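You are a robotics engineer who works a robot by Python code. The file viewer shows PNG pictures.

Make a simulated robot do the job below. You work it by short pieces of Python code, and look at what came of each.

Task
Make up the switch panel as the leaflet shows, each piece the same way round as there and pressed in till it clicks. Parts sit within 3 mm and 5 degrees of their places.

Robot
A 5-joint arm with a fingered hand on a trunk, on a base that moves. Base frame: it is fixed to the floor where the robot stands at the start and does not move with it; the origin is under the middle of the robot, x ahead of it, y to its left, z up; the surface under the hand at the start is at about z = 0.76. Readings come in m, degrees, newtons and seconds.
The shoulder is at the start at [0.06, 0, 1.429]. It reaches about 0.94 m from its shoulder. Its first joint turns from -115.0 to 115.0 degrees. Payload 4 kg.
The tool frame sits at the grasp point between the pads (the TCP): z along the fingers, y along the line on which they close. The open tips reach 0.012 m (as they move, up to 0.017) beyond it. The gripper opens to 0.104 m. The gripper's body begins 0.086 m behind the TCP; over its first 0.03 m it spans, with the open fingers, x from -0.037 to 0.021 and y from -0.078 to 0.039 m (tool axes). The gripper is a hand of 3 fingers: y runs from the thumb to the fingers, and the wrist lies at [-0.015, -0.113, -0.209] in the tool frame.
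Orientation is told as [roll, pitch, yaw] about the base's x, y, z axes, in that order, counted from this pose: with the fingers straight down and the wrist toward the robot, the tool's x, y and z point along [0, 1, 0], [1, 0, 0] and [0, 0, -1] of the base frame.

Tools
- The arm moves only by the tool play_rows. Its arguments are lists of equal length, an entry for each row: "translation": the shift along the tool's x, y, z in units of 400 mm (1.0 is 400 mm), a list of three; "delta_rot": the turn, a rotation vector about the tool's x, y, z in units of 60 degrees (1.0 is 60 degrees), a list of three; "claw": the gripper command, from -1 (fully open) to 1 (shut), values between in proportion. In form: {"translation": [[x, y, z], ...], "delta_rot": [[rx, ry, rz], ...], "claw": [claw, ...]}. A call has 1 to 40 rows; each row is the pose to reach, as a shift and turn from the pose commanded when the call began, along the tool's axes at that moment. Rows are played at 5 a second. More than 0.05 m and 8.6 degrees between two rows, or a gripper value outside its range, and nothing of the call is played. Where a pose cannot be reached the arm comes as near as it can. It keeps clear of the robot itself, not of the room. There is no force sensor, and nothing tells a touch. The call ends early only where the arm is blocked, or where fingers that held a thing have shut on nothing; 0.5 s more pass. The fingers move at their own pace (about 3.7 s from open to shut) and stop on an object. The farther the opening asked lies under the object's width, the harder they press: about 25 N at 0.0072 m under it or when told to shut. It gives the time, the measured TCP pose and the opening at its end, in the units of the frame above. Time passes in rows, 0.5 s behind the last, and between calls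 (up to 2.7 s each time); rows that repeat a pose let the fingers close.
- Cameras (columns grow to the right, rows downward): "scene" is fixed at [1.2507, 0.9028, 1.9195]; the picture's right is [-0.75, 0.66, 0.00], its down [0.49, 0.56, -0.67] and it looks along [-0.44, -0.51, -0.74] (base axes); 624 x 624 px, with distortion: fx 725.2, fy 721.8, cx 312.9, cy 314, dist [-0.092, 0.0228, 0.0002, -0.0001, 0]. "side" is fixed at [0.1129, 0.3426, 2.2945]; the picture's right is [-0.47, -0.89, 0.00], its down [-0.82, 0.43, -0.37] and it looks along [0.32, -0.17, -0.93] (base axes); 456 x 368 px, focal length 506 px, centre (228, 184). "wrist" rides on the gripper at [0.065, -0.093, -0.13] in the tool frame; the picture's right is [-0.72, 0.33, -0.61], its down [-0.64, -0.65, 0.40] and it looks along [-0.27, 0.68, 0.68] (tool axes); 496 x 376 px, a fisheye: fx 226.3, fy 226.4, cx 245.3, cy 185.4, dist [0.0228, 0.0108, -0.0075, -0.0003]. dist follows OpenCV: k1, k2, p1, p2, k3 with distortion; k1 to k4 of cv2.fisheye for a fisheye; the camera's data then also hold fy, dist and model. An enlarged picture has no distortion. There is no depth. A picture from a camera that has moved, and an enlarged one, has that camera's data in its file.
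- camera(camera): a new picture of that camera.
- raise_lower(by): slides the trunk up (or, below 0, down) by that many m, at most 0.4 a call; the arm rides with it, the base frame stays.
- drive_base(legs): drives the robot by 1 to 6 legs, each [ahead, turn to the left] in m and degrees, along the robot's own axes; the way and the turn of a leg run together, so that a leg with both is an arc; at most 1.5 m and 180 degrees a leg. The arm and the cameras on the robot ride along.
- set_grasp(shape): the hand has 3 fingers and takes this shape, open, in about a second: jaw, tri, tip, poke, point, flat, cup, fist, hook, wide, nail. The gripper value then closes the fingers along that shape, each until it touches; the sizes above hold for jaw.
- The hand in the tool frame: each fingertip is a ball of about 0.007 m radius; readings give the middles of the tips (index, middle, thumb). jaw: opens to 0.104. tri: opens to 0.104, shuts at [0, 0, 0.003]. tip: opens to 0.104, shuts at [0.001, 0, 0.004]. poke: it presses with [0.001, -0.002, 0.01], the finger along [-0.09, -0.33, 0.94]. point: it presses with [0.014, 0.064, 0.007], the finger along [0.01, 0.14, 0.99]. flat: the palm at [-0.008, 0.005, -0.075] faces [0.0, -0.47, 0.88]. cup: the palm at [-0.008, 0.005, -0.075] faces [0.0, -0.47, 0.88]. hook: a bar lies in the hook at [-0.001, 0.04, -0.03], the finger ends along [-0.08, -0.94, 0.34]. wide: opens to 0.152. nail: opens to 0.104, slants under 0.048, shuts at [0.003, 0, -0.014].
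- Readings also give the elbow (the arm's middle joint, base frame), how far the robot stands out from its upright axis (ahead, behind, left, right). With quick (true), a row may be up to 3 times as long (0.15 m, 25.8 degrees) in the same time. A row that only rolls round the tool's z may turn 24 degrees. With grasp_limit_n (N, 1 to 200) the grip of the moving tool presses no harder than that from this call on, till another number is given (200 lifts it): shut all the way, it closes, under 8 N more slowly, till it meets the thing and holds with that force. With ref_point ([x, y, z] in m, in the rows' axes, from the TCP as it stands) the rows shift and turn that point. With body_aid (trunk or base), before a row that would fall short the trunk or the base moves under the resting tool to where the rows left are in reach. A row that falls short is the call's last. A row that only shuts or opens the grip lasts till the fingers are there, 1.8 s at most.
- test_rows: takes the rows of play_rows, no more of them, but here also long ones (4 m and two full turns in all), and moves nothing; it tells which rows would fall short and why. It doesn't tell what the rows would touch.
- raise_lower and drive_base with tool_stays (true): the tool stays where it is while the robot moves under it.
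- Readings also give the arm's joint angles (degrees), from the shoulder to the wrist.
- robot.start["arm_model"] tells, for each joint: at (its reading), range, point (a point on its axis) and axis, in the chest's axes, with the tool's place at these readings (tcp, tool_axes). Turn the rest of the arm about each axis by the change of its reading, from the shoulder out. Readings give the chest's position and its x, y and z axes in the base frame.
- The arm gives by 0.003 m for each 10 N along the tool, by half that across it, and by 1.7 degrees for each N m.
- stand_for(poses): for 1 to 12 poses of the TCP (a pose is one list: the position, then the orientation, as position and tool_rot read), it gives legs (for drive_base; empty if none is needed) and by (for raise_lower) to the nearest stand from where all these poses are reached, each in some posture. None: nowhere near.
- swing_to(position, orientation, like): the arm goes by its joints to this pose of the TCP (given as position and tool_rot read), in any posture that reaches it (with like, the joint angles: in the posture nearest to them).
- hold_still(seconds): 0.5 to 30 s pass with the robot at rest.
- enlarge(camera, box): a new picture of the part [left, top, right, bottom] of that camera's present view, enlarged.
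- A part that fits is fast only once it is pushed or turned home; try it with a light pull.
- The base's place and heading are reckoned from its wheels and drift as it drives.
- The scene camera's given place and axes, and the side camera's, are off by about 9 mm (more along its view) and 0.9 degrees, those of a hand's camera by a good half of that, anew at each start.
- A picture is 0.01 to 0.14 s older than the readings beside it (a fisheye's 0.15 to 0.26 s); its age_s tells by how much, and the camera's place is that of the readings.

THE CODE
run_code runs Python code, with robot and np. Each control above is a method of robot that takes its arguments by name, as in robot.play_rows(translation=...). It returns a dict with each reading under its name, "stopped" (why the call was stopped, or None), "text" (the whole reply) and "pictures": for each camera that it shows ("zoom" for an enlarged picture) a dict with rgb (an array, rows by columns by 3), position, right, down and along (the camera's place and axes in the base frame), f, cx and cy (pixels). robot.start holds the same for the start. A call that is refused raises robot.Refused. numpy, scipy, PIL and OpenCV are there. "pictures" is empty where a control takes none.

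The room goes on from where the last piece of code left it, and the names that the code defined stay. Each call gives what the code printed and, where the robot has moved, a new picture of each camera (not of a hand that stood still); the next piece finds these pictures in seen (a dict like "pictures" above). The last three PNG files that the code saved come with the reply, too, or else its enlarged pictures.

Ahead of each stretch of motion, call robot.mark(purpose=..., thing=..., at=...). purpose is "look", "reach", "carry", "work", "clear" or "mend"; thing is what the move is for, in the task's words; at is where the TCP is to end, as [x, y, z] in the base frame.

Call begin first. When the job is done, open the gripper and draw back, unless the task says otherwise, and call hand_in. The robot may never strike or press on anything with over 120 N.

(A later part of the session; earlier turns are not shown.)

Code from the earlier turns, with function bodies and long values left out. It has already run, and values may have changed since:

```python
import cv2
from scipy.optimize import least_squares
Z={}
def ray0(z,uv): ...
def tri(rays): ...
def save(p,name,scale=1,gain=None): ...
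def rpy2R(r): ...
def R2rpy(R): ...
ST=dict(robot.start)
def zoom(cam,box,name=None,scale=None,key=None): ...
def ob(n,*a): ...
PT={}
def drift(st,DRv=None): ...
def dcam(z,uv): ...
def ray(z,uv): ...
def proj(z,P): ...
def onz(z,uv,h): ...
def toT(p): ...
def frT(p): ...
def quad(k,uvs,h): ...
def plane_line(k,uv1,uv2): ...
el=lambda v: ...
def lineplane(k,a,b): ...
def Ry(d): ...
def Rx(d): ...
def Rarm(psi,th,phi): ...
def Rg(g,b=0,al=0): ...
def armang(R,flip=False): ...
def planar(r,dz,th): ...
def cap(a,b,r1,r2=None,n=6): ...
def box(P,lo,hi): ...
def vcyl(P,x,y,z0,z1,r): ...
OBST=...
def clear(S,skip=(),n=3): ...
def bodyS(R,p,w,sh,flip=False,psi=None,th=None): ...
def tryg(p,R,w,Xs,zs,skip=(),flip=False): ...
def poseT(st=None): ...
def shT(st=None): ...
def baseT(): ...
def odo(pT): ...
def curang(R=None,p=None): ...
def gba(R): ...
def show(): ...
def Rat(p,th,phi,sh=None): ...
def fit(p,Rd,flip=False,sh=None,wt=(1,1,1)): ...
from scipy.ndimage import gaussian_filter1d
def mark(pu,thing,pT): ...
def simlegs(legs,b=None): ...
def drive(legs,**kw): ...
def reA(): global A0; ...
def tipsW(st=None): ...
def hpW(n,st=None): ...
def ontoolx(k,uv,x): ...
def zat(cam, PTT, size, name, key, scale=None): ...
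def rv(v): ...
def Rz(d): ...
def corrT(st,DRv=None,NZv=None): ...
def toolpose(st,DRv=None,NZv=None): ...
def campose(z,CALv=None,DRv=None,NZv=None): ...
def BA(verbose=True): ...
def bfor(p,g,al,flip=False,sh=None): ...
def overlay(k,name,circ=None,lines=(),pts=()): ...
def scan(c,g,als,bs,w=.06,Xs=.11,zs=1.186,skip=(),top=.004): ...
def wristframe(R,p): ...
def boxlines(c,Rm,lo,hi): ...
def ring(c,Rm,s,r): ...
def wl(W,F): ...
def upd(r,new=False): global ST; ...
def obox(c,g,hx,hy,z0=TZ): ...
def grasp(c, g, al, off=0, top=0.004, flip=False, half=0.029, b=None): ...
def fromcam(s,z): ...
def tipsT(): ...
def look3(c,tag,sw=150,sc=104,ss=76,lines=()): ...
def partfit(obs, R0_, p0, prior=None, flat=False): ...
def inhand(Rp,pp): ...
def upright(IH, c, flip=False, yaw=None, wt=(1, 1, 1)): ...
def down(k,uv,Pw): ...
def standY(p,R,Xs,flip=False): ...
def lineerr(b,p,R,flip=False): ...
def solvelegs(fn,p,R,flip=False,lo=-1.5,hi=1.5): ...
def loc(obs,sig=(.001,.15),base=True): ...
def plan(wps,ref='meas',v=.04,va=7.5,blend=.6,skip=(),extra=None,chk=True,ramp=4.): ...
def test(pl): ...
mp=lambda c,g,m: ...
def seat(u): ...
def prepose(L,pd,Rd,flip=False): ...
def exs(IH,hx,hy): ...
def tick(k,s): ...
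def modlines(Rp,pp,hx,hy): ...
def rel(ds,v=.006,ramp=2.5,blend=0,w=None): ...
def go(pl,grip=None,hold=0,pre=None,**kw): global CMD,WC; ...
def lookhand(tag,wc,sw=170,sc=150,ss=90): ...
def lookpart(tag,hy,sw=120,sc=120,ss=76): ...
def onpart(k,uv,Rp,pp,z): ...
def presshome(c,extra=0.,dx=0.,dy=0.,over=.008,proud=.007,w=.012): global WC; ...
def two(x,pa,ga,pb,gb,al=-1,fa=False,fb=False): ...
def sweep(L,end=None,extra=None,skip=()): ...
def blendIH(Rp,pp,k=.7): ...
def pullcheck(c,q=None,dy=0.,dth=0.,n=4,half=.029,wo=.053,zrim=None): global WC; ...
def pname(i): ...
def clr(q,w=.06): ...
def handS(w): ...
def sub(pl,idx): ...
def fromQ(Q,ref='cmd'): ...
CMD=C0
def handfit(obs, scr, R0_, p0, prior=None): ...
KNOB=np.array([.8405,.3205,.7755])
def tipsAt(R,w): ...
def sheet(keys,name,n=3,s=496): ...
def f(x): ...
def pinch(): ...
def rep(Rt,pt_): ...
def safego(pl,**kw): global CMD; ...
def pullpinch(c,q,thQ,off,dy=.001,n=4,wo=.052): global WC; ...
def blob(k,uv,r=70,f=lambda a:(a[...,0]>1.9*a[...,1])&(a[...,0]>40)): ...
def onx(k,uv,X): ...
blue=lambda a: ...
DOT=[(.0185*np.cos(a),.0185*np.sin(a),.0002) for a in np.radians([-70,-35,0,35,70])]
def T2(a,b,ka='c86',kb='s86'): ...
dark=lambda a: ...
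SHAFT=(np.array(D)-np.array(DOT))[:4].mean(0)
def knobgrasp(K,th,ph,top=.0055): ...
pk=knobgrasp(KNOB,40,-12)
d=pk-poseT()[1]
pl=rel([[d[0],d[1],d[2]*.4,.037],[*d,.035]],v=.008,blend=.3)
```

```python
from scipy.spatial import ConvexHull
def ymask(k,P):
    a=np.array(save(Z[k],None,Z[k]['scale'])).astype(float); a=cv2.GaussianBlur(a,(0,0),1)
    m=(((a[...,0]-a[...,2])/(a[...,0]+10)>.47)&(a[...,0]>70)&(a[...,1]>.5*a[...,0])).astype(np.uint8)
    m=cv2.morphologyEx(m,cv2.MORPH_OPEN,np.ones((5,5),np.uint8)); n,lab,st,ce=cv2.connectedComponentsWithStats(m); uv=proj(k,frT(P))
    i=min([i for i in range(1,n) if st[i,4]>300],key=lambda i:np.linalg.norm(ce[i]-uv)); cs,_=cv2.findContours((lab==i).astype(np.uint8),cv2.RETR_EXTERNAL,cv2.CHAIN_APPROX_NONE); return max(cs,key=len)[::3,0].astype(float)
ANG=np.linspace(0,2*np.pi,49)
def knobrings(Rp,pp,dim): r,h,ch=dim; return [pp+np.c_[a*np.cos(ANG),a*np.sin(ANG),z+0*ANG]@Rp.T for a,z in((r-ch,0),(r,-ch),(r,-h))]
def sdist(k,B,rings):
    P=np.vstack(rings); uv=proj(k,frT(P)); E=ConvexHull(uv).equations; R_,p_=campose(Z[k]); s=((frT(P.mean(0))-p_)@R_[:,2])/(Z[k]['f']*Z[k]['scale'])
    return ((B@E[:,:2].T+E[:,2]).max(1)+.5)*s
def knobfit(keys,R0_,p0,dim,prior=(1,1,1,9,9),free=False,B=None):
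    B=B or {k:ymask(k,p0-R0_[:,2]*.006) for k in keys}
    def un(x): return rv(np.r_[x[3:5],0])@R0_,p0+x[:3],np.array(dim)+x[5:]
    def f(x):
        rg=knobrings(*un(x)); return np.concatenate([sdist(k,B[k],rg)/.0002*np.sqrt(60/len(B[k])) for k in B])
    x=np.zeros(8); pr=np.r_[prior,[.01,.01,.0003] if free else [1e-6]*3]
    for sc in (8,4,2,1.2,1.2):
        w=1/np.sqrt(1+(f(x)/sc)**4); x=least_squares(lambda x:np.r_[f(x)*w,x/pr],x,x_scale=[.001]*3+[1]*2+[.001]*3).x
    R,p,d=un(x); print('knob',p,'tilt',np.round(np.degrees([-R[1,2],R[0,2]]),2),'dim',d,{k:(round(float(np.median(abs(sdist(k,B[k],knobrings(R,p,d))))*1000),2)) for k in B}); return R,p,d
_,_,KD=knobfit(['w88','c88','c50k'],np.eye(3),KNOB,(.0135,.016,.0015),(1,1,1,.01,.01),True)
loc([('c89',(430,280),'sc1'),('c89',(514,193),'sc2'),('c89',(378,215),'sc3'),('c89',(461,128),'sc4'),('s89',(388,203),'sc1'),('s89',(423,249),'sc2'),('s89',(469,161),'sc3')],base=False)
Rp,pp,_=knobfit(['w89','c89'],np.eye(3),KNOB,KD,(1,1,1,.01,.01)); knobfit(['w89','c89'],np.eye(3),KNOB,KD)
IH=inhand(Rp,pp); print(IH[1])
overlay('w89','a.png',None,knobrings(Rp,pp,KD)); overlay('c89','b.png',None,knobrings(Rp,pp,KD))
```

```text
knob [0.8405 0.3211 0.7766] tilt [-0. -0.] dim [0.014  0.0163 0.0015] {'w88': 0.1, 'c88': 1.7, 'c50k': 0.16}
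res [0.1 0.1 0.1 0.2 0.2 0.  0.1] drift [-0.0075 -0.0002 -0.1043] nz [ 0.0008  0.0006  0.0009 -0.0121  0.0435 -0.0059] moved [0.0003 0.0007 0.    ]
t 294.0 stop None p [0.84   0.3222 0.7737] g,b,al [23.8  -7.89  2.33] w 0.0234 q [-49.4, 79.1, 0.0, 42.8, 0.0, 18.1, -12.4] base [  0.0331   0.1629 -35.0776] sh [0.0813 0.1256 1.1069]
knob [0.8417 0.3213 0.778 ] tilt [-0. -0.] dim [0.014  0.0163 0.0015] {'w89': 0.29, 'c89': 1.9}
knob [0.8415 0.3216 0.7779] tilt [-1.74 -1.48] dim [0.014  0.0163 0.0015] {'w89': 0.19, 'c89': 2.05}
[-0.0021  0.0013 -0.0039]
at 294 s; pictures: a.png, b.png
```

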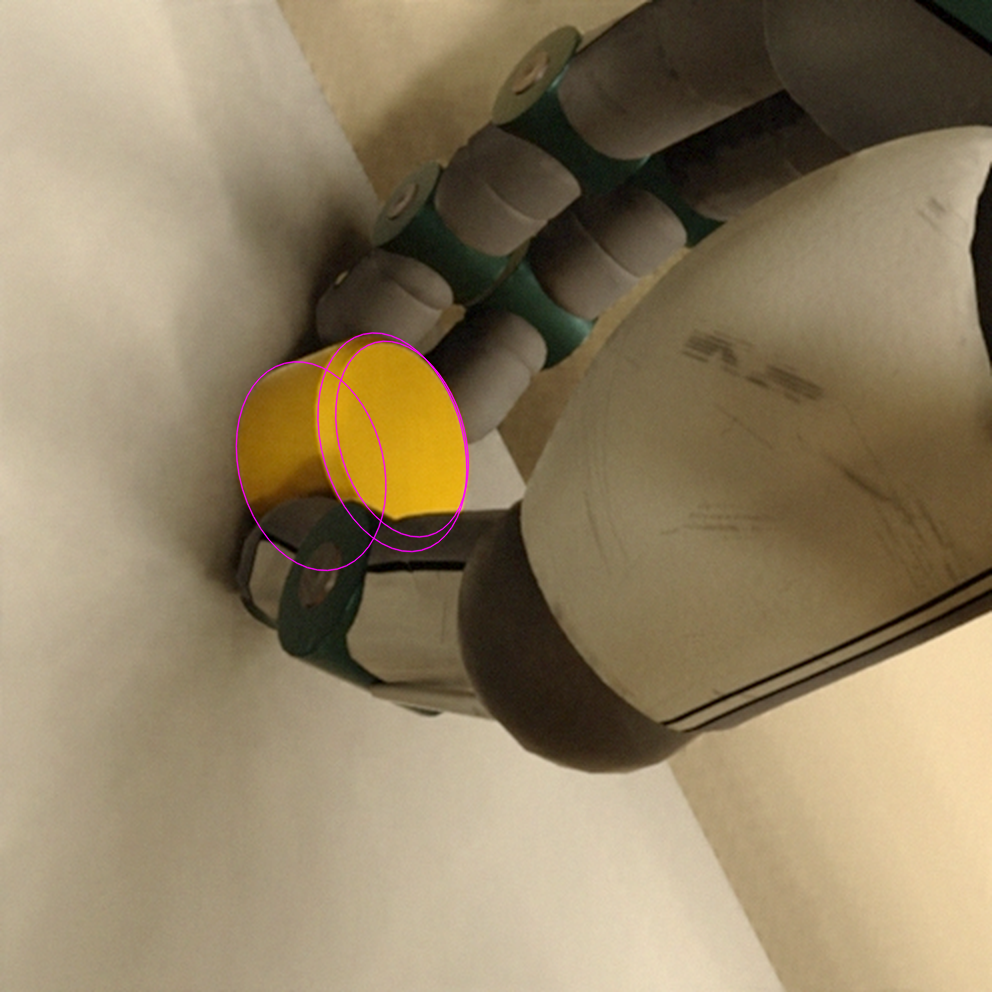

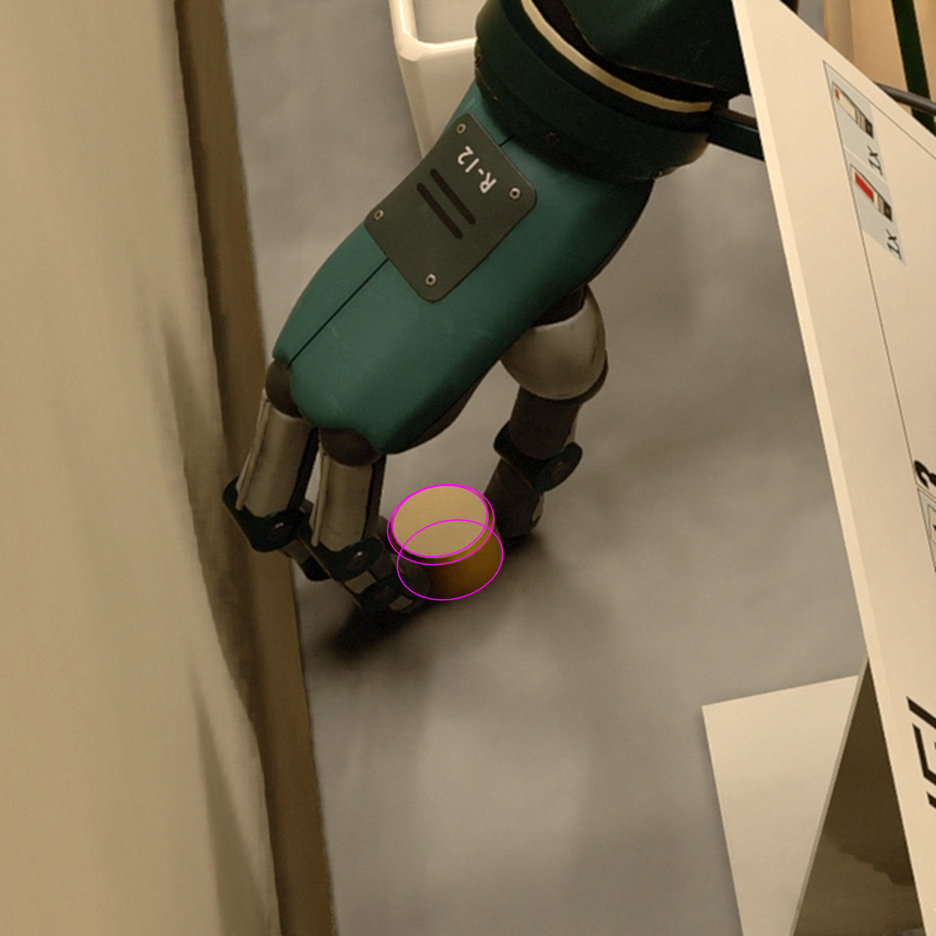

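```python
KD=np.array([.014,.016,.0015]); OBST.pop('knob',None)
Rp,pp,_=knobfit(['w89','c89'],np.eye(3),pp,KD,(1,1,1,1,1)); IH=inhand(Rp,pp)
EXK=np.array([[*(IH[1]+IH[0]@[.014*np.cos(a),.014*np.sin(a),-.016]),.001] for a in ANG[::6]])
def knobpose(IH,top):
    s=least_squares(lambda x:(Rat(top,x[0],x[1])[0]@IH[0])[:2,2],[40,-12]); th,ph=s.x; p=np.array(top,float)
    for _ in range(3): p=top-Rat(p,th,ph)[0]@IH[1]
    return p,th,ph
pP,thP,phP=knobpose(IH,SHAFT+[0,0,.033]); print(pP,thP,phP)
_,th,phi=curang(*CMD); p0=CMD[1]
pl=plan([[*(p0+[-.003,-.001,.03]),th,phi,.012],[*(p0+[-.025,-.012,.11]),th,phi,.012],[.74,.30,1.0,th,phi,.012],[.63,.40,1.06,thP,phP,.012],[.53,.60,1.03,thP,phP,.012],[*(pP+[0,-.003,.06]),thP,phP,.012],[*pP,thP,phP,.012]],ref='cmd',extra=EXK,v=.034); print(test(pl))
for q in pl['Q'][::2]:
    R,psi=Rat(q[:3],q[3],q[4]); S,j=bodyS(R,q[:3],.028,shT(),psi=psi,th=q[3]); print(np.round(q[:3],3),clear(S))
```

```text
knob [0.8414 0.3215 0.7778] tilt [-1.32 -1.64] dim [0.014  0.016  0.0015] {'w89': 0.23, 'c89': 2.03}
[0.4923 0.675  0.8506] 38.7694561319296 -9.640255615941165
28 rows; clearance [((9, 0), 'wall'), ((12, 1), 'leaflet'), ((16, 0), 'table'), ((16, 27), 'socket')]
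True
[0.837 0.322 0.788] [(11, 'wall'), (13, 'leaflet'), (18, 'table')]
[0.825 0.316 0.846] [(22, 'leaflet'), (23, 'wall'), (58, 'stem1')]
[0.8   0.309 0.906] [(48, 'wall'), (60, 'leaflet'), (74, 'stem1')]
[0.765 0.304 0.961] [(57, 'leaflet'), (65, 'stem1'), (83, 'wall')]
[0.724 0.315 1.008] [(41, 'leaflet'), (89, 'stem1'), (124, 'wall')]
[0.679 0.356 1.033] [(36, 'leaflet'), (96, 'gusset'), (138, 'stem1')]
[0.635 0.399 1.055] [(78, 'leaflet'), (80, 'gusset'), (138, 'flB')]
[0.602 0.455 1.052] [(105, 'gusset'), (105, 'leaflet'), (120, 'flW')]
[0.573 0.514 1.043] [(119, 'flW'), (127, 'gusset'), (127, 'leaflet')]
[0.544 0.572 1.034] [(141, 'flW'), (149, 'gusset'), (149, 'leaflet')]
[0.52  0.619 0.998] [(152, 'gusset'), (152, 'leaflet'), (160, 'flW')]
[0.503 0.652 0.944] [(112, 'socket'), (124, 'housing'), (140, 'gusset')]
[0.493 0.673 0.884] [(51, 'socket'), (64, 'housing'), (102, 'plate')]
[0.492 0.675 0.854] [(21, 'socket'), (34, 'housing'), (72, 'plate')]
at 294 s; pictures: scene, wrist, side
```

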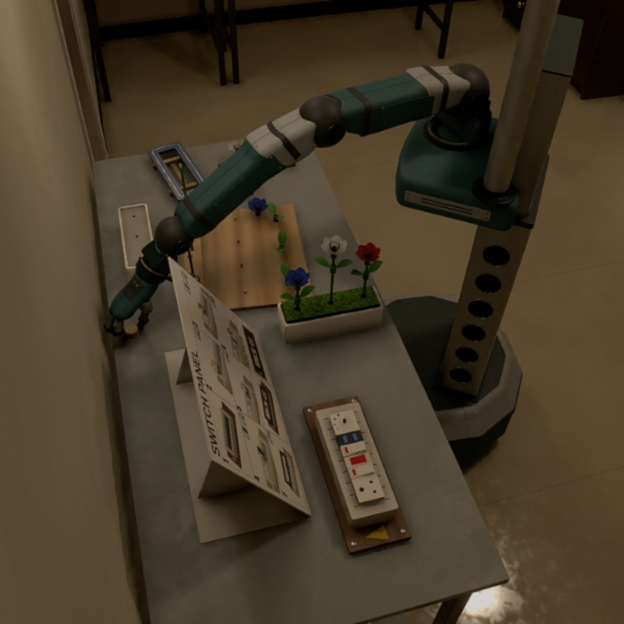

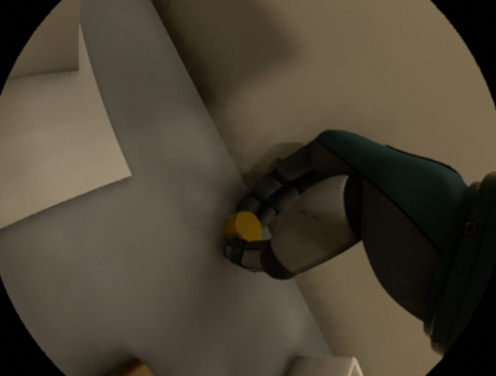

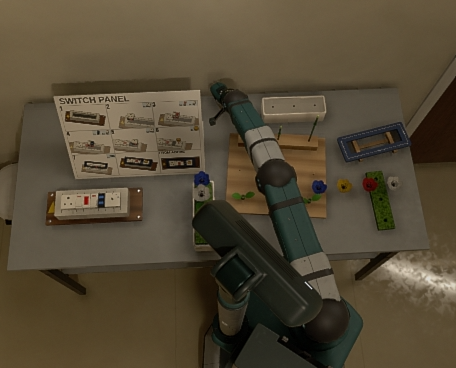

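```python
pl=plan([[*(p0+[-.003,-.001,.03]),th,phi,.012],[*(p0+[-.025,-.012,.11]),th,phi,.012],[.735,.295,1.0,th,phi,.012],[.625,.39,1.06,thP,phP,.012],[.53,.59,1.0,thP,phP,.012],[*(pP+[0,-.003,.05]),thP,phP,.012],[*(pP+[0,0,.001]),thP,phP,.012]],ref='cmd',extra=EXK,v=.034)
mark('carry','knob',pP-[0,0,.016])
go(pl,hold=2); print(ST['fingertips'])
def lookknob(tag,sw=130,sc=110,ss=70):
    R,p=poseT(); Rp,pp=R@IH[0],p+R@IH[1]; tk=[tick(k,s) for k in range(9) for s in 'FN']
    for cam,s,n,off in (('wrist',sw,'a.png',[0,0,-.02]),('scene',sc,'b.png',R@[0,-.01,-.03]),('side',ss,'c.png',R@[0,0,-.03])):
        k=dict(wrist='w',scene='c',side='s')[cam]+tag; zat(cam,pp+off,s,None,k); overlay(k,n,None,knobrings(Rp,pp,KD)[:1],tk if cam=='wrist' else ())
    print('ticks',[(k,s,np.round(proj('w'+tag,frT(tick(k,s)))).astype(int).tolist()) for k in range(9) for s in 'FN' if (abs(proj('w'+tag,frT(tick(k,s)))-496)<496).all()])
lookknob('90')
```

```text
27 rows; clearance [((9, 0), 'wall'), ((12, 1), 'leaflet'), ((16, 0), 'table'), ((17, 26), 'socket')]
t 299.9 stop None p [0.4912 0.6718 0.8483] g,b,al [60.17 -6.07  1.32] w 0.023 q [-87.8, 52.2, 0.0, 84.0, 0.0, 5.0, -9.7] base [  0.0331   0.1629 -35.0776] sh [0.0811 0.1257 1.1069]
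err mm [-1.1 -3.2 -3.3] deg [-0.06 -0.03  0.04]
[[0.0061, 0.0178, 0.0042], [-0.0114, 0.0182, 0.0032], [-0.0005, -0.0182, 0.0023]]
ticks [(4, 'F', [536, 57]), (5, 'F', [542, 190]), (5, 'N', [223, 87]), (6, 'F', [549, 334]), (6, 'N', [214, 253]), (7, 'F', [556, 491]), (7, 'N', [204, 438]), (8, 'F', [563, 664]), (8, 'N', [192, 644])]
at 300 s; pictures: scene, wrist, side, a.png, b.png, c.png
```

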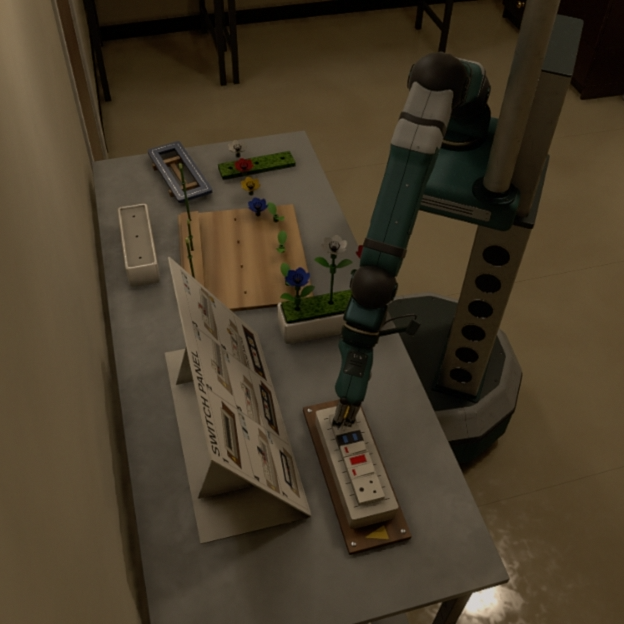

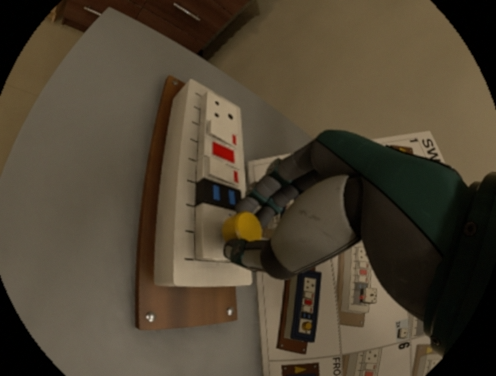

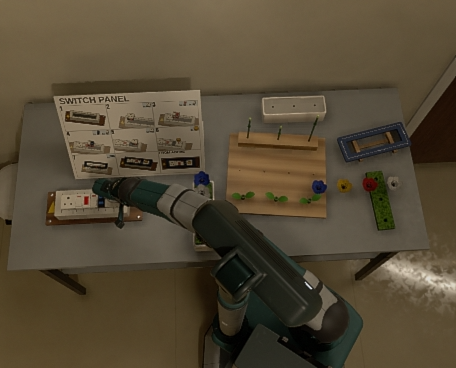

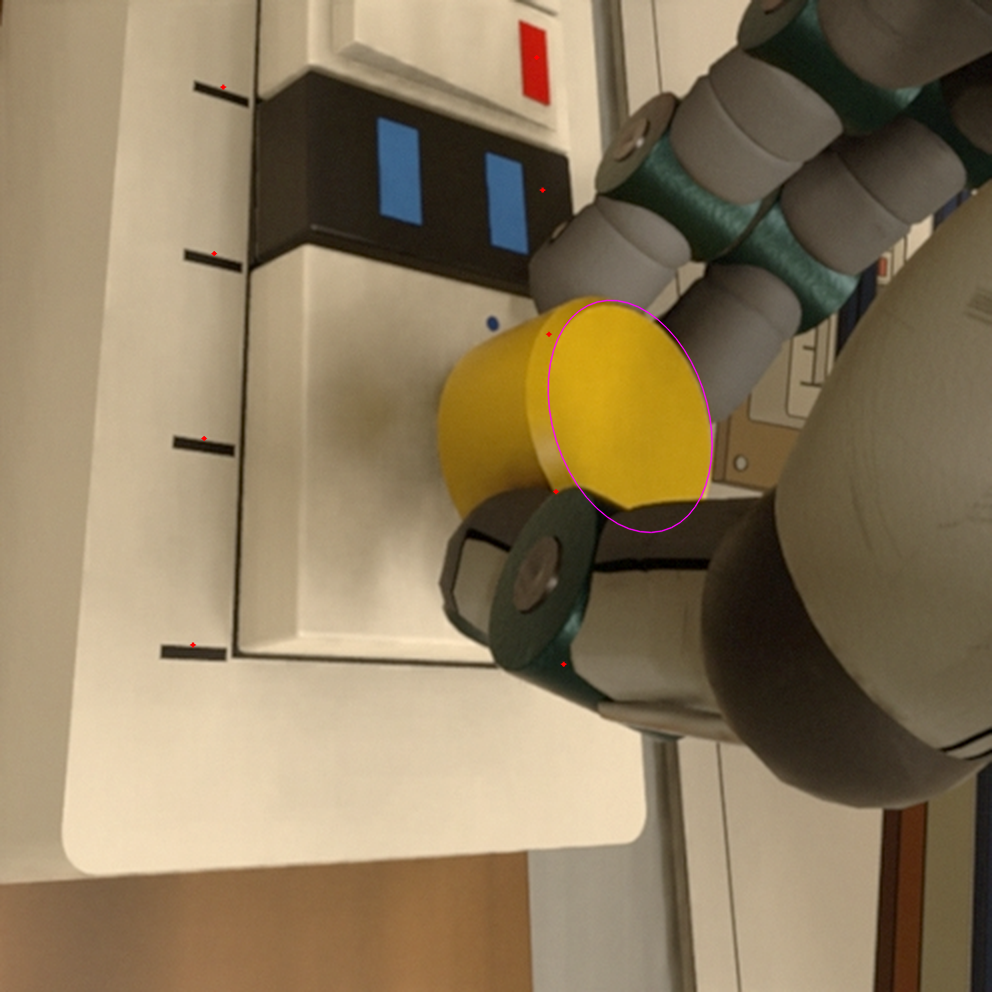

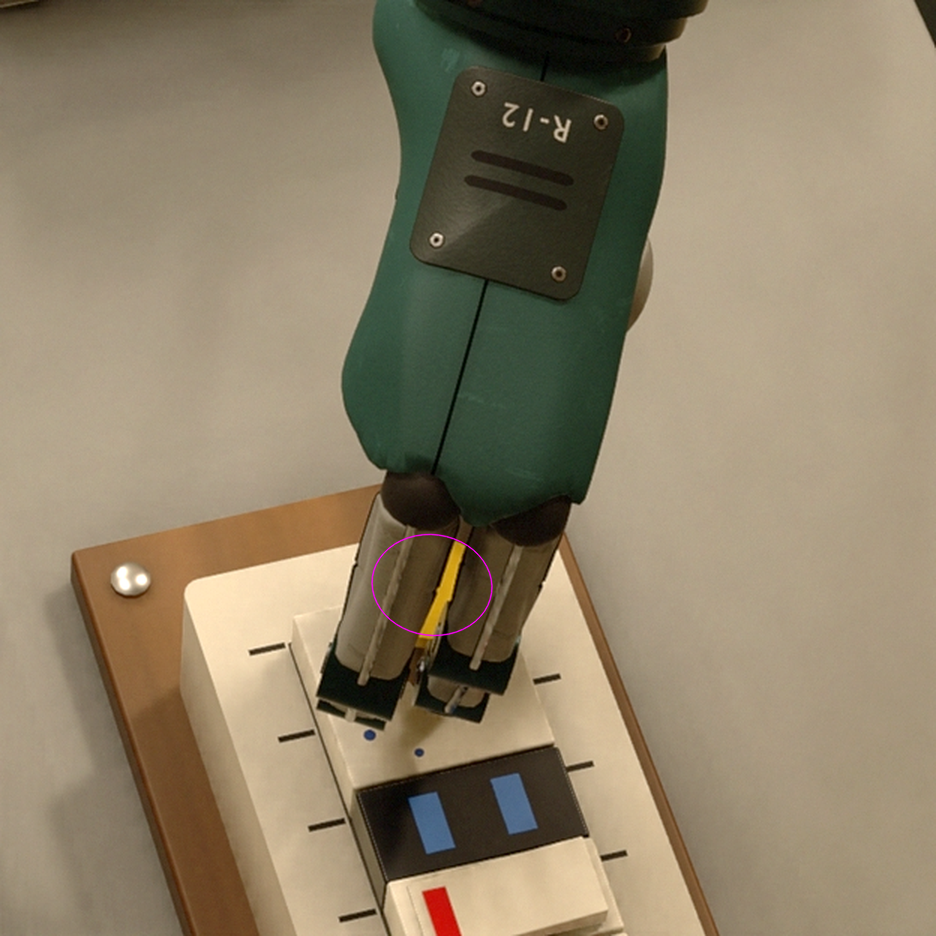

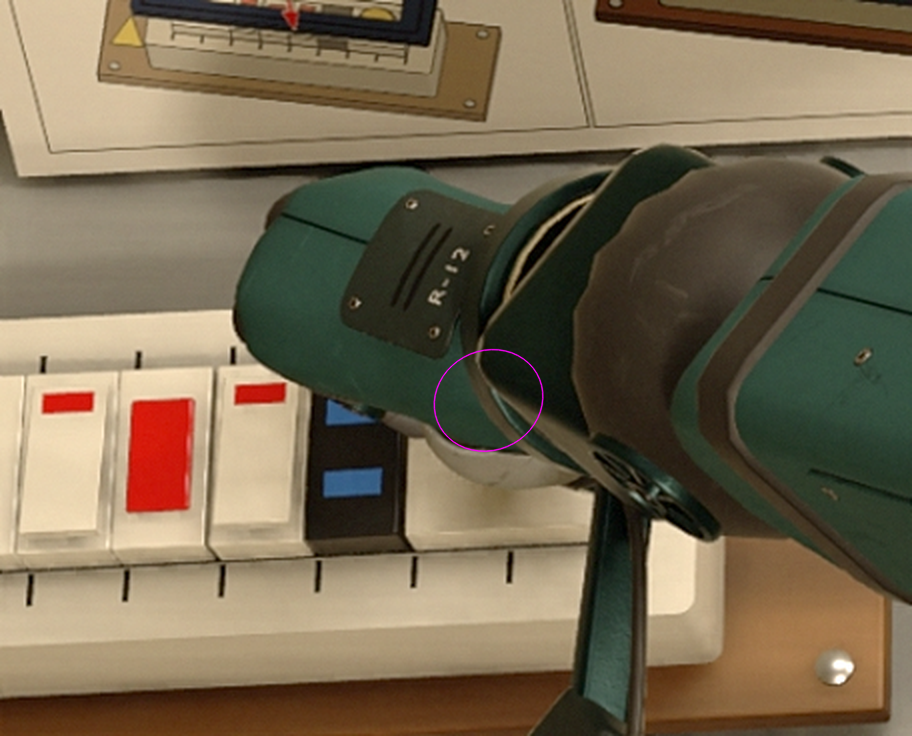

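```python
tk=[(5,'N',221.5,94),(6,'N',212.5,261),(7,'N',204,446.5),(8,'N',193.5,653)]
fx=[('w90',blob('w90',(400,171),f=blue),seat(5.5)+[-.00896,.001,.0007]),('w90',blob('w90',(507,203),f=blue),seat(5.5)+[.00903,.001,.0008]),('w90',(492.5,323.5),SHAFT+DOT[4])]
loc([('w90',(u,v),tick(k,s)) for k,s,u,v in tk]+fx+[('c90',(559,273),'sc1'),('c90',(601,121),'sc2'),('c90',(436,240),'sc3'),('c90',(478,89),'sc4'),('s90',(355,303),'sc1'),('s90',(434,331),'sc2'),('s90',(412,204),'sc3'),('s90',(489,231),'sc4')],sig=(.002,.3),base=False)
R,p=poseT(); Rp,pp=R@IH[0],p+R@IH[1]; print('pred',np.round((pp-SHAFT)*1000,2),np.round(np.degrees([-Rp[1,2],Rp[0,2]]),2))
Rp2,pp2,_=knobfit(['w90'],Rp,pp,KD,(.0007,.0007,.0007,1.5,1.5)); print('top',np.round((pp2-SHAFT)*1000,2),'bottom',np.round((pp2-Rp2[:,2]*.016-SHAFT)*1000,2))
Rp3,pp3,_=knobfit(['w90'],Rp,pp,KD,(.0001,.0001,.0001,.2,.2)); print('top',np.round((pp3-SHAFT)*1000,2),'bottom',np.round((pp3-Rp3[:,2]*.016-SHAFT)*1000,2))
overlay('w90','a.png',None,knobrings(Rp2,pp2,KD)+[SHAFT+np.c_[.003*np.cos(ANG),.003*np.sin(ANG),z+0*ANG] for z in (0,.0095)])
```

```text
res [0.1 0.1 0.1 0.  0.1 0.1 0.1 0.4 0.3 0.2 0.3 0.3 0.4 0.5 0.2] drift [-0.0075 -0.0002 -0.1043] nz [ 0.0008  0.0013  0.001   0.1046 -0.2734 -0.0977] moved [-0.0002  0.0007  0.0001]
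t 299.9 stop None p [0.491  0.6725 0.8484] g,b,al [60.08 -6.16  1.65] w 0.023 q [-87.8, 52.2, 0.0, 84.0, 0.0, 5.0, -9.7] base [  0.0331   0.1629 -35.0776] sh [0.0811 0.1257 1.1069]
pred [-1.4  -2.51 30.83] [ 0.18 -0.26]
knob [0.4921 0.6723 0.8526] tilt [-1.97 -2.95] dim [0.014  0.016  0.0015] {'w90': 0.84}
top [-2.   -2.88 30.98] bottom [-1.18 -3.43 15.01]
knob [0.4927 0.6724 0.8523] tilt [-0.12 -0.45] dim [0.014  0.016  0.0015] {'w90': 0.91}
top [-1.39 -2.85 30.74] bottom [-1.26 -2.88 14.74]
at 300 s; pictures: a.png
```

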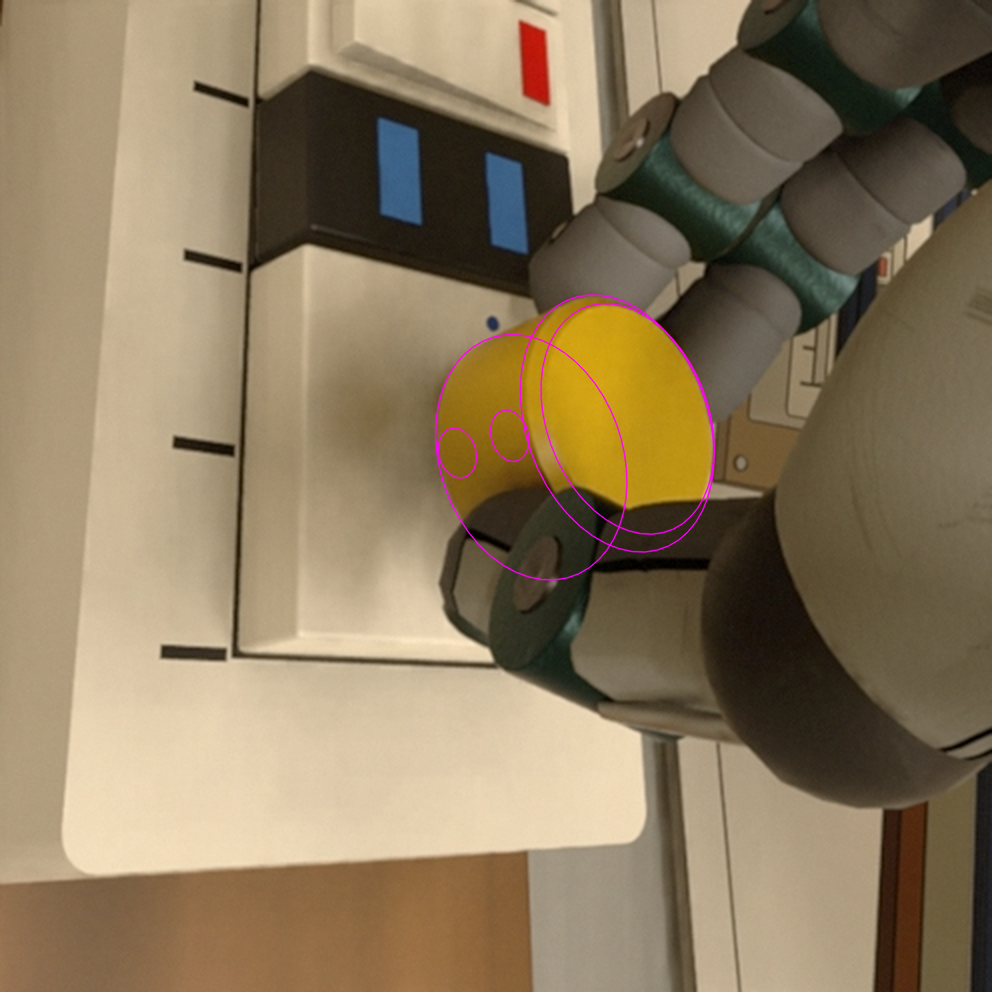

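```python
def ymask(k,P,thr=.62):
    a=np.array(save(Z[k],None,Z[k]['scale'])).astype(float); a=cv2.GaussianBlur(a,(0,0),1)
    m=(((a[...,0]-a[...,2])/(a[...,0]+10)>thr)&(a[...,0]>60)&(a[...,1]>.5*a[...,0])).astype(np.uint8)
    m=cv2.morphologyEx(m,cv2.MORPH_CLOSE,np.ones((7,7),np.uint8)); m=cv2.morphologyEx(m,cv2.MORPH_OPEN,np.ones((5,5),np.uint8)); n,lab,st,ce=cv2.connectedComponentsWithStats(m); uv=proj(k,frT(P))
    i=min([i for i in range(1,n) if st[i,4]>300],key=lambda i:np.linalg.norm(ce[i]-uv)); cs,_=cv2.findContours((lab==i).astype(np.uint8),cv2.RETR_EXTERNAL,cv2.CHAIN_APPROX_NONE); B=max(cs,key=len)[:,0].astype(float)
    # move each point to the strongest colour edge along its normal
    S=gaussian_filter1d(B,4,axis=0,mode='wrap'); t=np.roll(S,-3,0)-np.roll(S,3,0); nrm=np.c_[t[:,1],-t[:,0]]/np.linalg.norm(t,axis=1)[:,None]; s=np.arange(-6,6.01,.25)
    from scipy.ndimage import map_coordinates
    P_=S[::3,None]+nrm[::3,None]*s[None,:,None]; V=np.stack([map_coordinates(a[...,c_],[P_[...,1],P_[...,0]],order=1) for c_ in range(3)],-1); G=np.linalg.norm(np.gradient(V,axis=1),axis=2)**4
    return S[::3]+nrm[::3]*((G*s).sum(1)/G.sum(1))[:,None]
def sdist(k,B,rings):
    P=np.vstack(rings); uv=proj(k,frT(P)); E=ConvexHull(uv).equations; R_,p_=campose(Z[k]); s=((frT(P.mean(0))-p_)@R_[:,2])/(Z[k]['f']*Z[k]['scale'])
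    return (B@E[:,:2].T+E[:,2]).max(1)*s
print('on table'); knobfit(['w88'],np.eye(3),KNOB+[0,0,.0005],KD,(1,1,1,.01,.01))
for pr in ((.0003,.0003,.0003,.5,.5),(.001,.001,.001,2,2),(1,1,1,9,9)):
    Rp2,pp2,_=knobfit(['w90'],Rp,pp,KD,pr); print('top',np.round((pp2-SHAFT)*1000,2),'bottom',np.round((pp2-Rp2[:,2]*.016-SHAFT)*1000,2))
overlay('w90','a.png',None,knobrings(Rp2,pp2,KD))
```

```text
on table
knob [0.8414 0.3206 0.7752] tilt [-0. -0.] dim [0.014  0.016  0.0015] {'w88': 0.05}
knob [0.4929 0.6721 0.8522] tilt [-0.68 -0.46] dim [0.014  0.016  0.0015] {'w90': 0.13}
top [-1.16 -3.06 30.57] bottom [-1.03 -3.25 14.57]
knob [0.4932 0.6725 0.8517] tilt [-1.71 -1.26] dim [0.014  0.016  0.0015] {'w90': 0.1}
top [-0.86 -2.71 30.12] bottom [-0.51 -3.18 14.14]
knob [0.4943 0.6731 0.8497] tilt [ 0.04 -5.74] dim [0.014  0.016  0.0015] {'w90': 0.14}
top [ 0.25 -2.1  28.15] bottom [ 1.85 -2.08 12.23]
at 300 s; pictures: a.png
```

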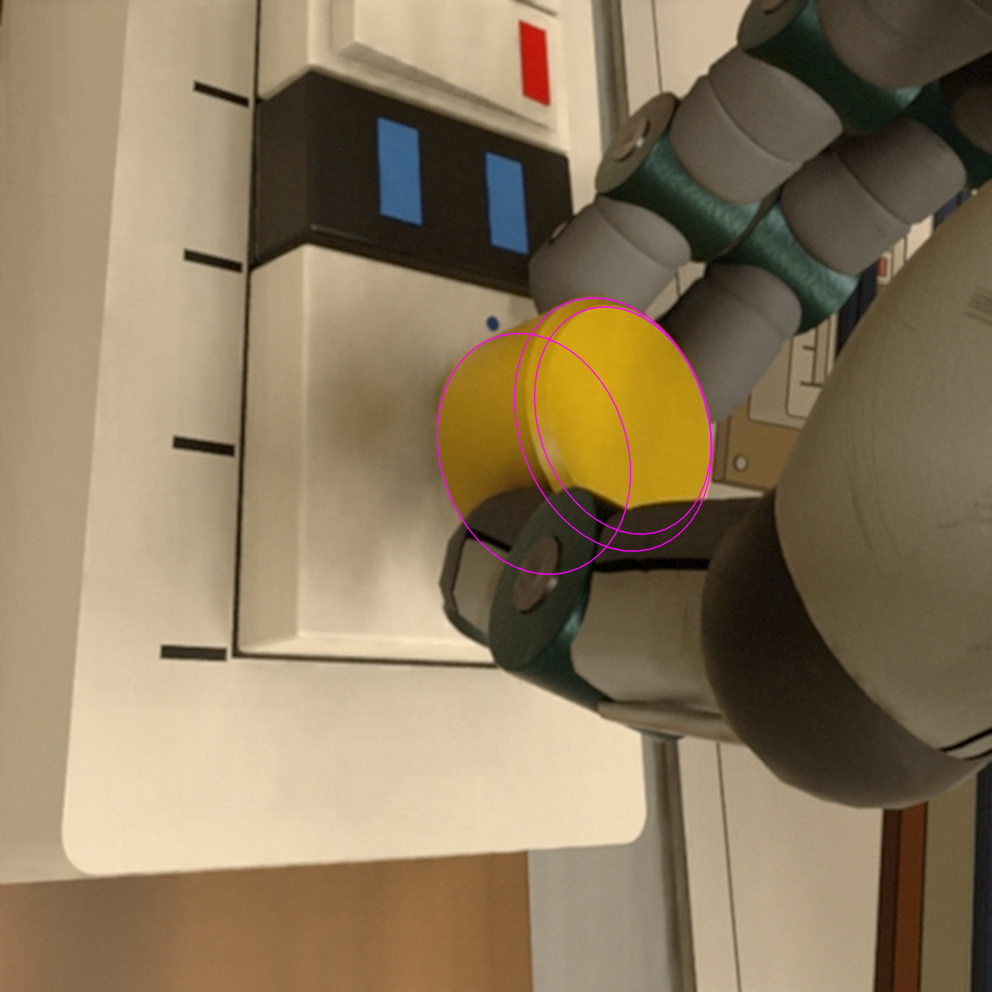

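```python
Rp2,pp2,_=knobfit(['w90'],Rp,pp,KD,(.0004,.0004,.0004,.5,.5))
zat('scene',pp2+[0,0,-.008],40,None,'c90b'); overlay('c90b','a.png',None,knobrings(Rp2,pp2,KD)[:2],[SHAFT+d for d in DOT])
print(proj('c90b',frT(pp2+.001*np.array([.62,.3,-.73])))-proj('c90b',frT(pp2)))
```

```text
knob [0.493  0.6721 0.8521] tilt [-0.58 -0.48] dim [0.014  0.016  0.0015] {'w90': 0.13}
[-7.0573 10.1706]
at 300 s; pictures: a.png
```

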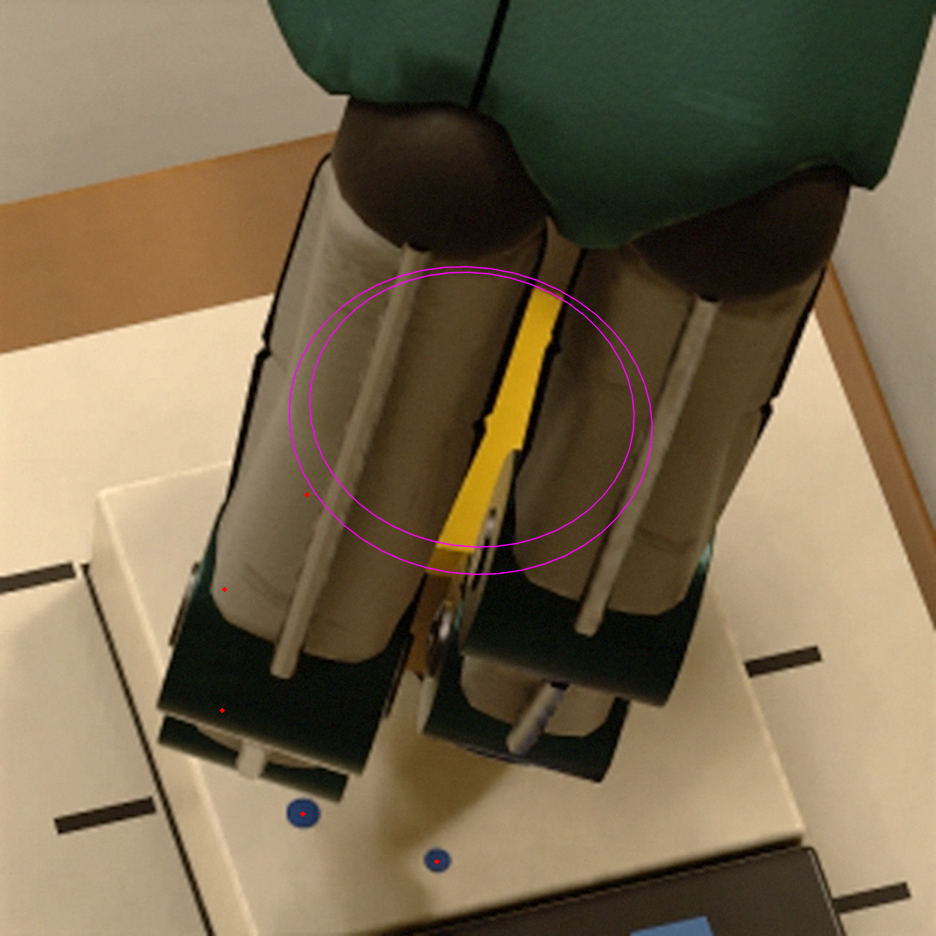

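```python
import inspect
IH=inhand(Rp2,pp2)
go(rel([[+.0009,+.0031,-.003]]),hold=1)
lookknob('91')
```

```text
t 300.8 stop None p [0.492  0.6766 0.8465] g,b,al [60.18 -6.04  1.73] w 0.023 q [-87.9, 53.0, 0.0, 82.8, 0.0, 5.4, -9.6] base [  0.0331   0.1629 -35.0776] sh [0.0812 0.1257 1.1069]
err mm [-1.3 -1.4 -2.1] deg [ 0.31 -0.19 -0.05]
ticks [(4, 'F', [539, 75]), (5, 'F', [546, 210]), (5, 'N', [222, 110]), (6, 'F', [553, 358]), (6, 'N', [213, 281]), (7, 'F', [561, 519]), (7, 'N', [204, 472]), (8, 'F', [570, 696]), (8, 'N', [193, 685])]
at 301 s; pictures: scene, wrist, side, a.png, b.png, c.png
```

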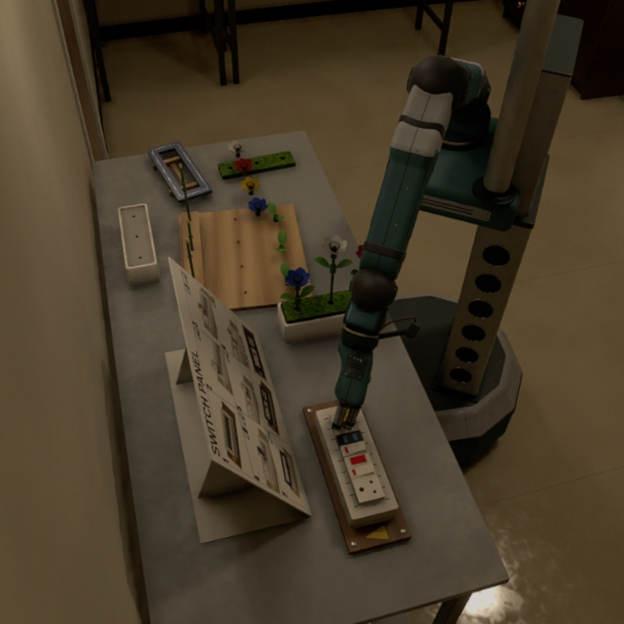

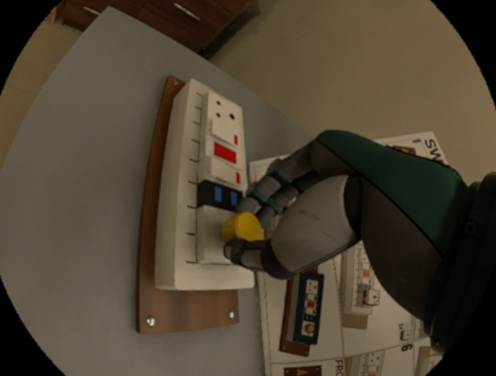

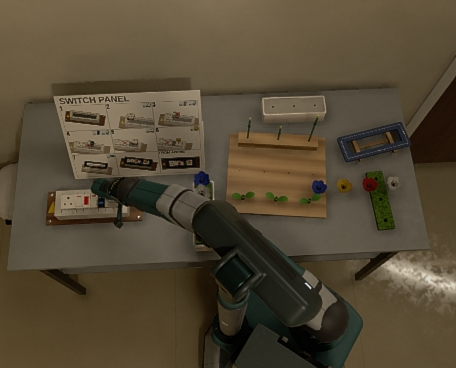

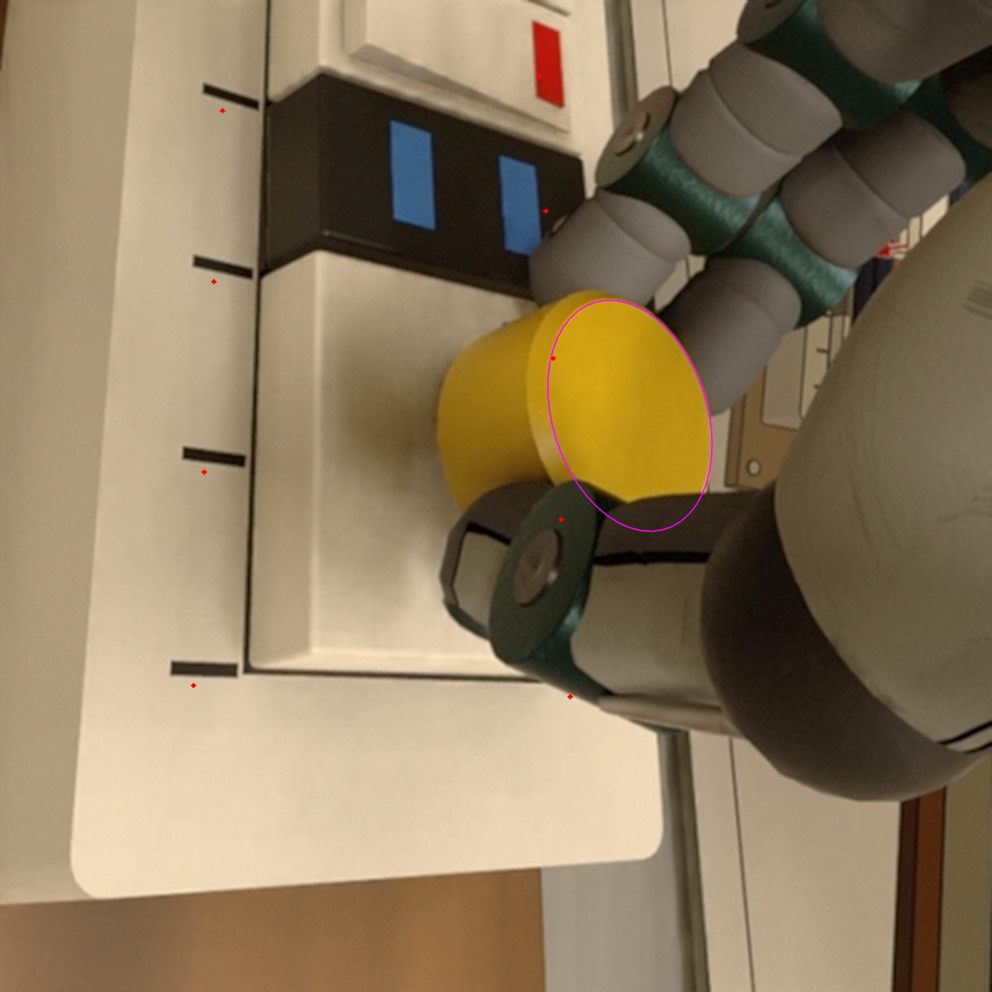

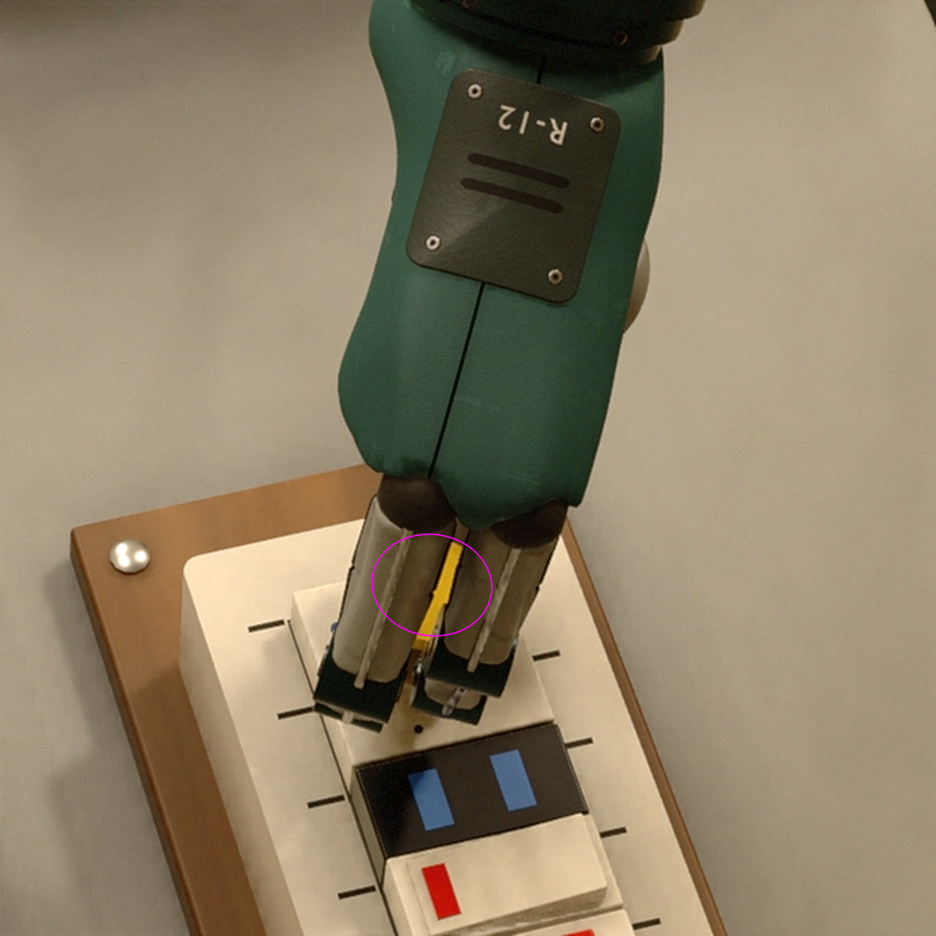

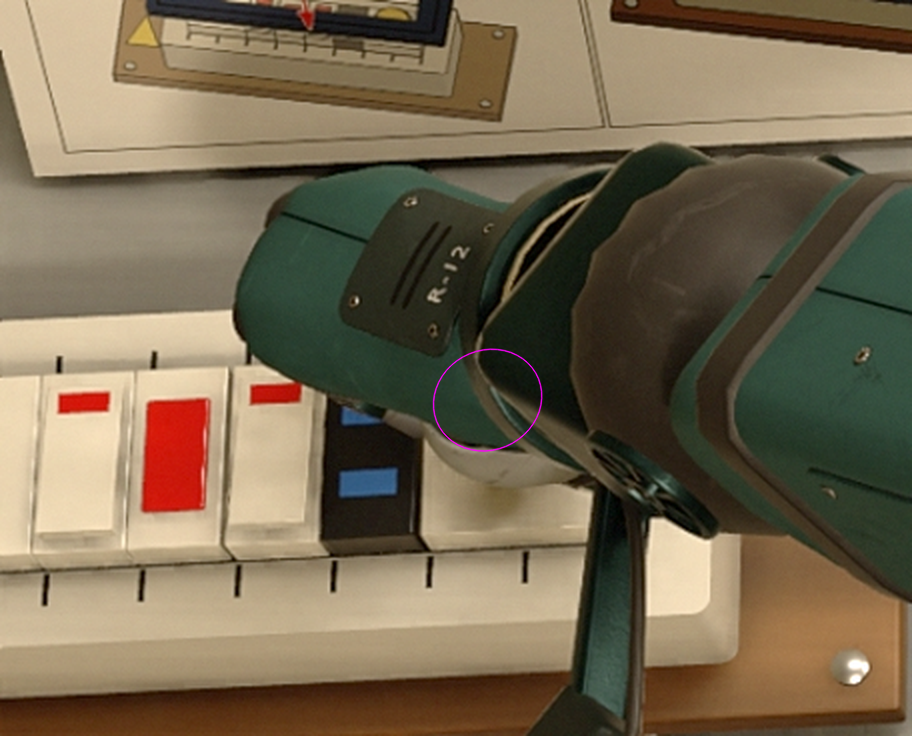

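```python
dark=lambda a:a.sum(-1)<230
blue=lambda a:(a[...,2]>1.3*a[...,0])&(a[...,2]>70)
obs=[('w91',blob('w91',uv,f=dark),tick(k,'N')) for k,uv in ((5,(230,96)),(6,(222,267)),(7,(213,457)),(8,(203,668)))]
obs+=[('w91',blob('w91',(412,175),f=blue),seat(5.5)+[-.009,.001,.0007])]
obs+=[('c91',(556,276),'sc1'),('c91',(597,124),'sc2'),('c91',(433,243),'sc3'),('c91',(475,91),'sc4'),('s91',(354,301),'sc1'),('s91',(433,329),'sc2'),('s91',(411,202),'sc3'),('s91',(488,229),'sc4')]
print([o[1] for o in obs[:5]])
loc(obs,sig=(.002,.3),base=False)
R,p=poseT()
Rp3,pp3,_=knobfit(['w91'],R@IH[0],p+R@IH[1],KD,prior=(.0004,.0004,.0004,.5,.5))
print('bottom',(pp3-Rp3[:,2]*.016-SHAFT)*1000,'top',(pp3-SHAFT)*1000, 'pred',(p+R@IH[1]-SHAFT)*1000)
print(Z['w91'].get('age_s'))
overlay('w91','a.png',None,knobrings(Rp3,pp3,KD),[tick(k,'N') for k in range(5,9)]+[SHAFT,SHAFT+[0,0,.0095]])
zat('scene',SHAFT+[0,0,.012],40,None,'c91z'); overlay('c91z','b.png',None,knobrings(Rp3,pp3,KD)+[SHAFT+np.c_[.003*np.cos(ANG),.003*np.sin(ANG),.0095+0*ANG]],[SHAFT])
```

```text
[array([231.318,  96.782]), array([223.5734, 267.2211]), array([214.6832, 456.8091]), array([203.6338, 668.8757]), array([411.773, 175.45 ])]
res [0.1 0.  0.2 0.2 0.2 0.4 0.2 0.2 0.1 0.2 0.4 0.3 0.1] drift [-0.0075 -0.0002 -0.1043] nz [ 0.0001  0.0004 -0.0001 -0.2957  0.311  -0.1052] moved [-0.0003 -0.0011 -0.001 ]
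t 300.8 stop None p [0.4917 0.6755 0.8455] g,b,al [60.17 -6.03  1.02] w 0.023 q [-87.9, 53.0, 0.0, 82.8, 0.0, 5.4, -9.6] base [  0.0331   0.1629 -35.0776] sh [0.0812 0.1257 1.1069]
knob [0.4939 0.6754 0.8489] tilt [-1.36 -0.17] dim [0.014  0.016  0.0015] {'w91': 0.12}
bottom [-0.1544 -0.197  11.2934] top [-0.2007  0.1833 27.2888] pred [-0.3935  0.0297 27.5513]
0.249
at 301 s; pictures: a.png, b.png
```

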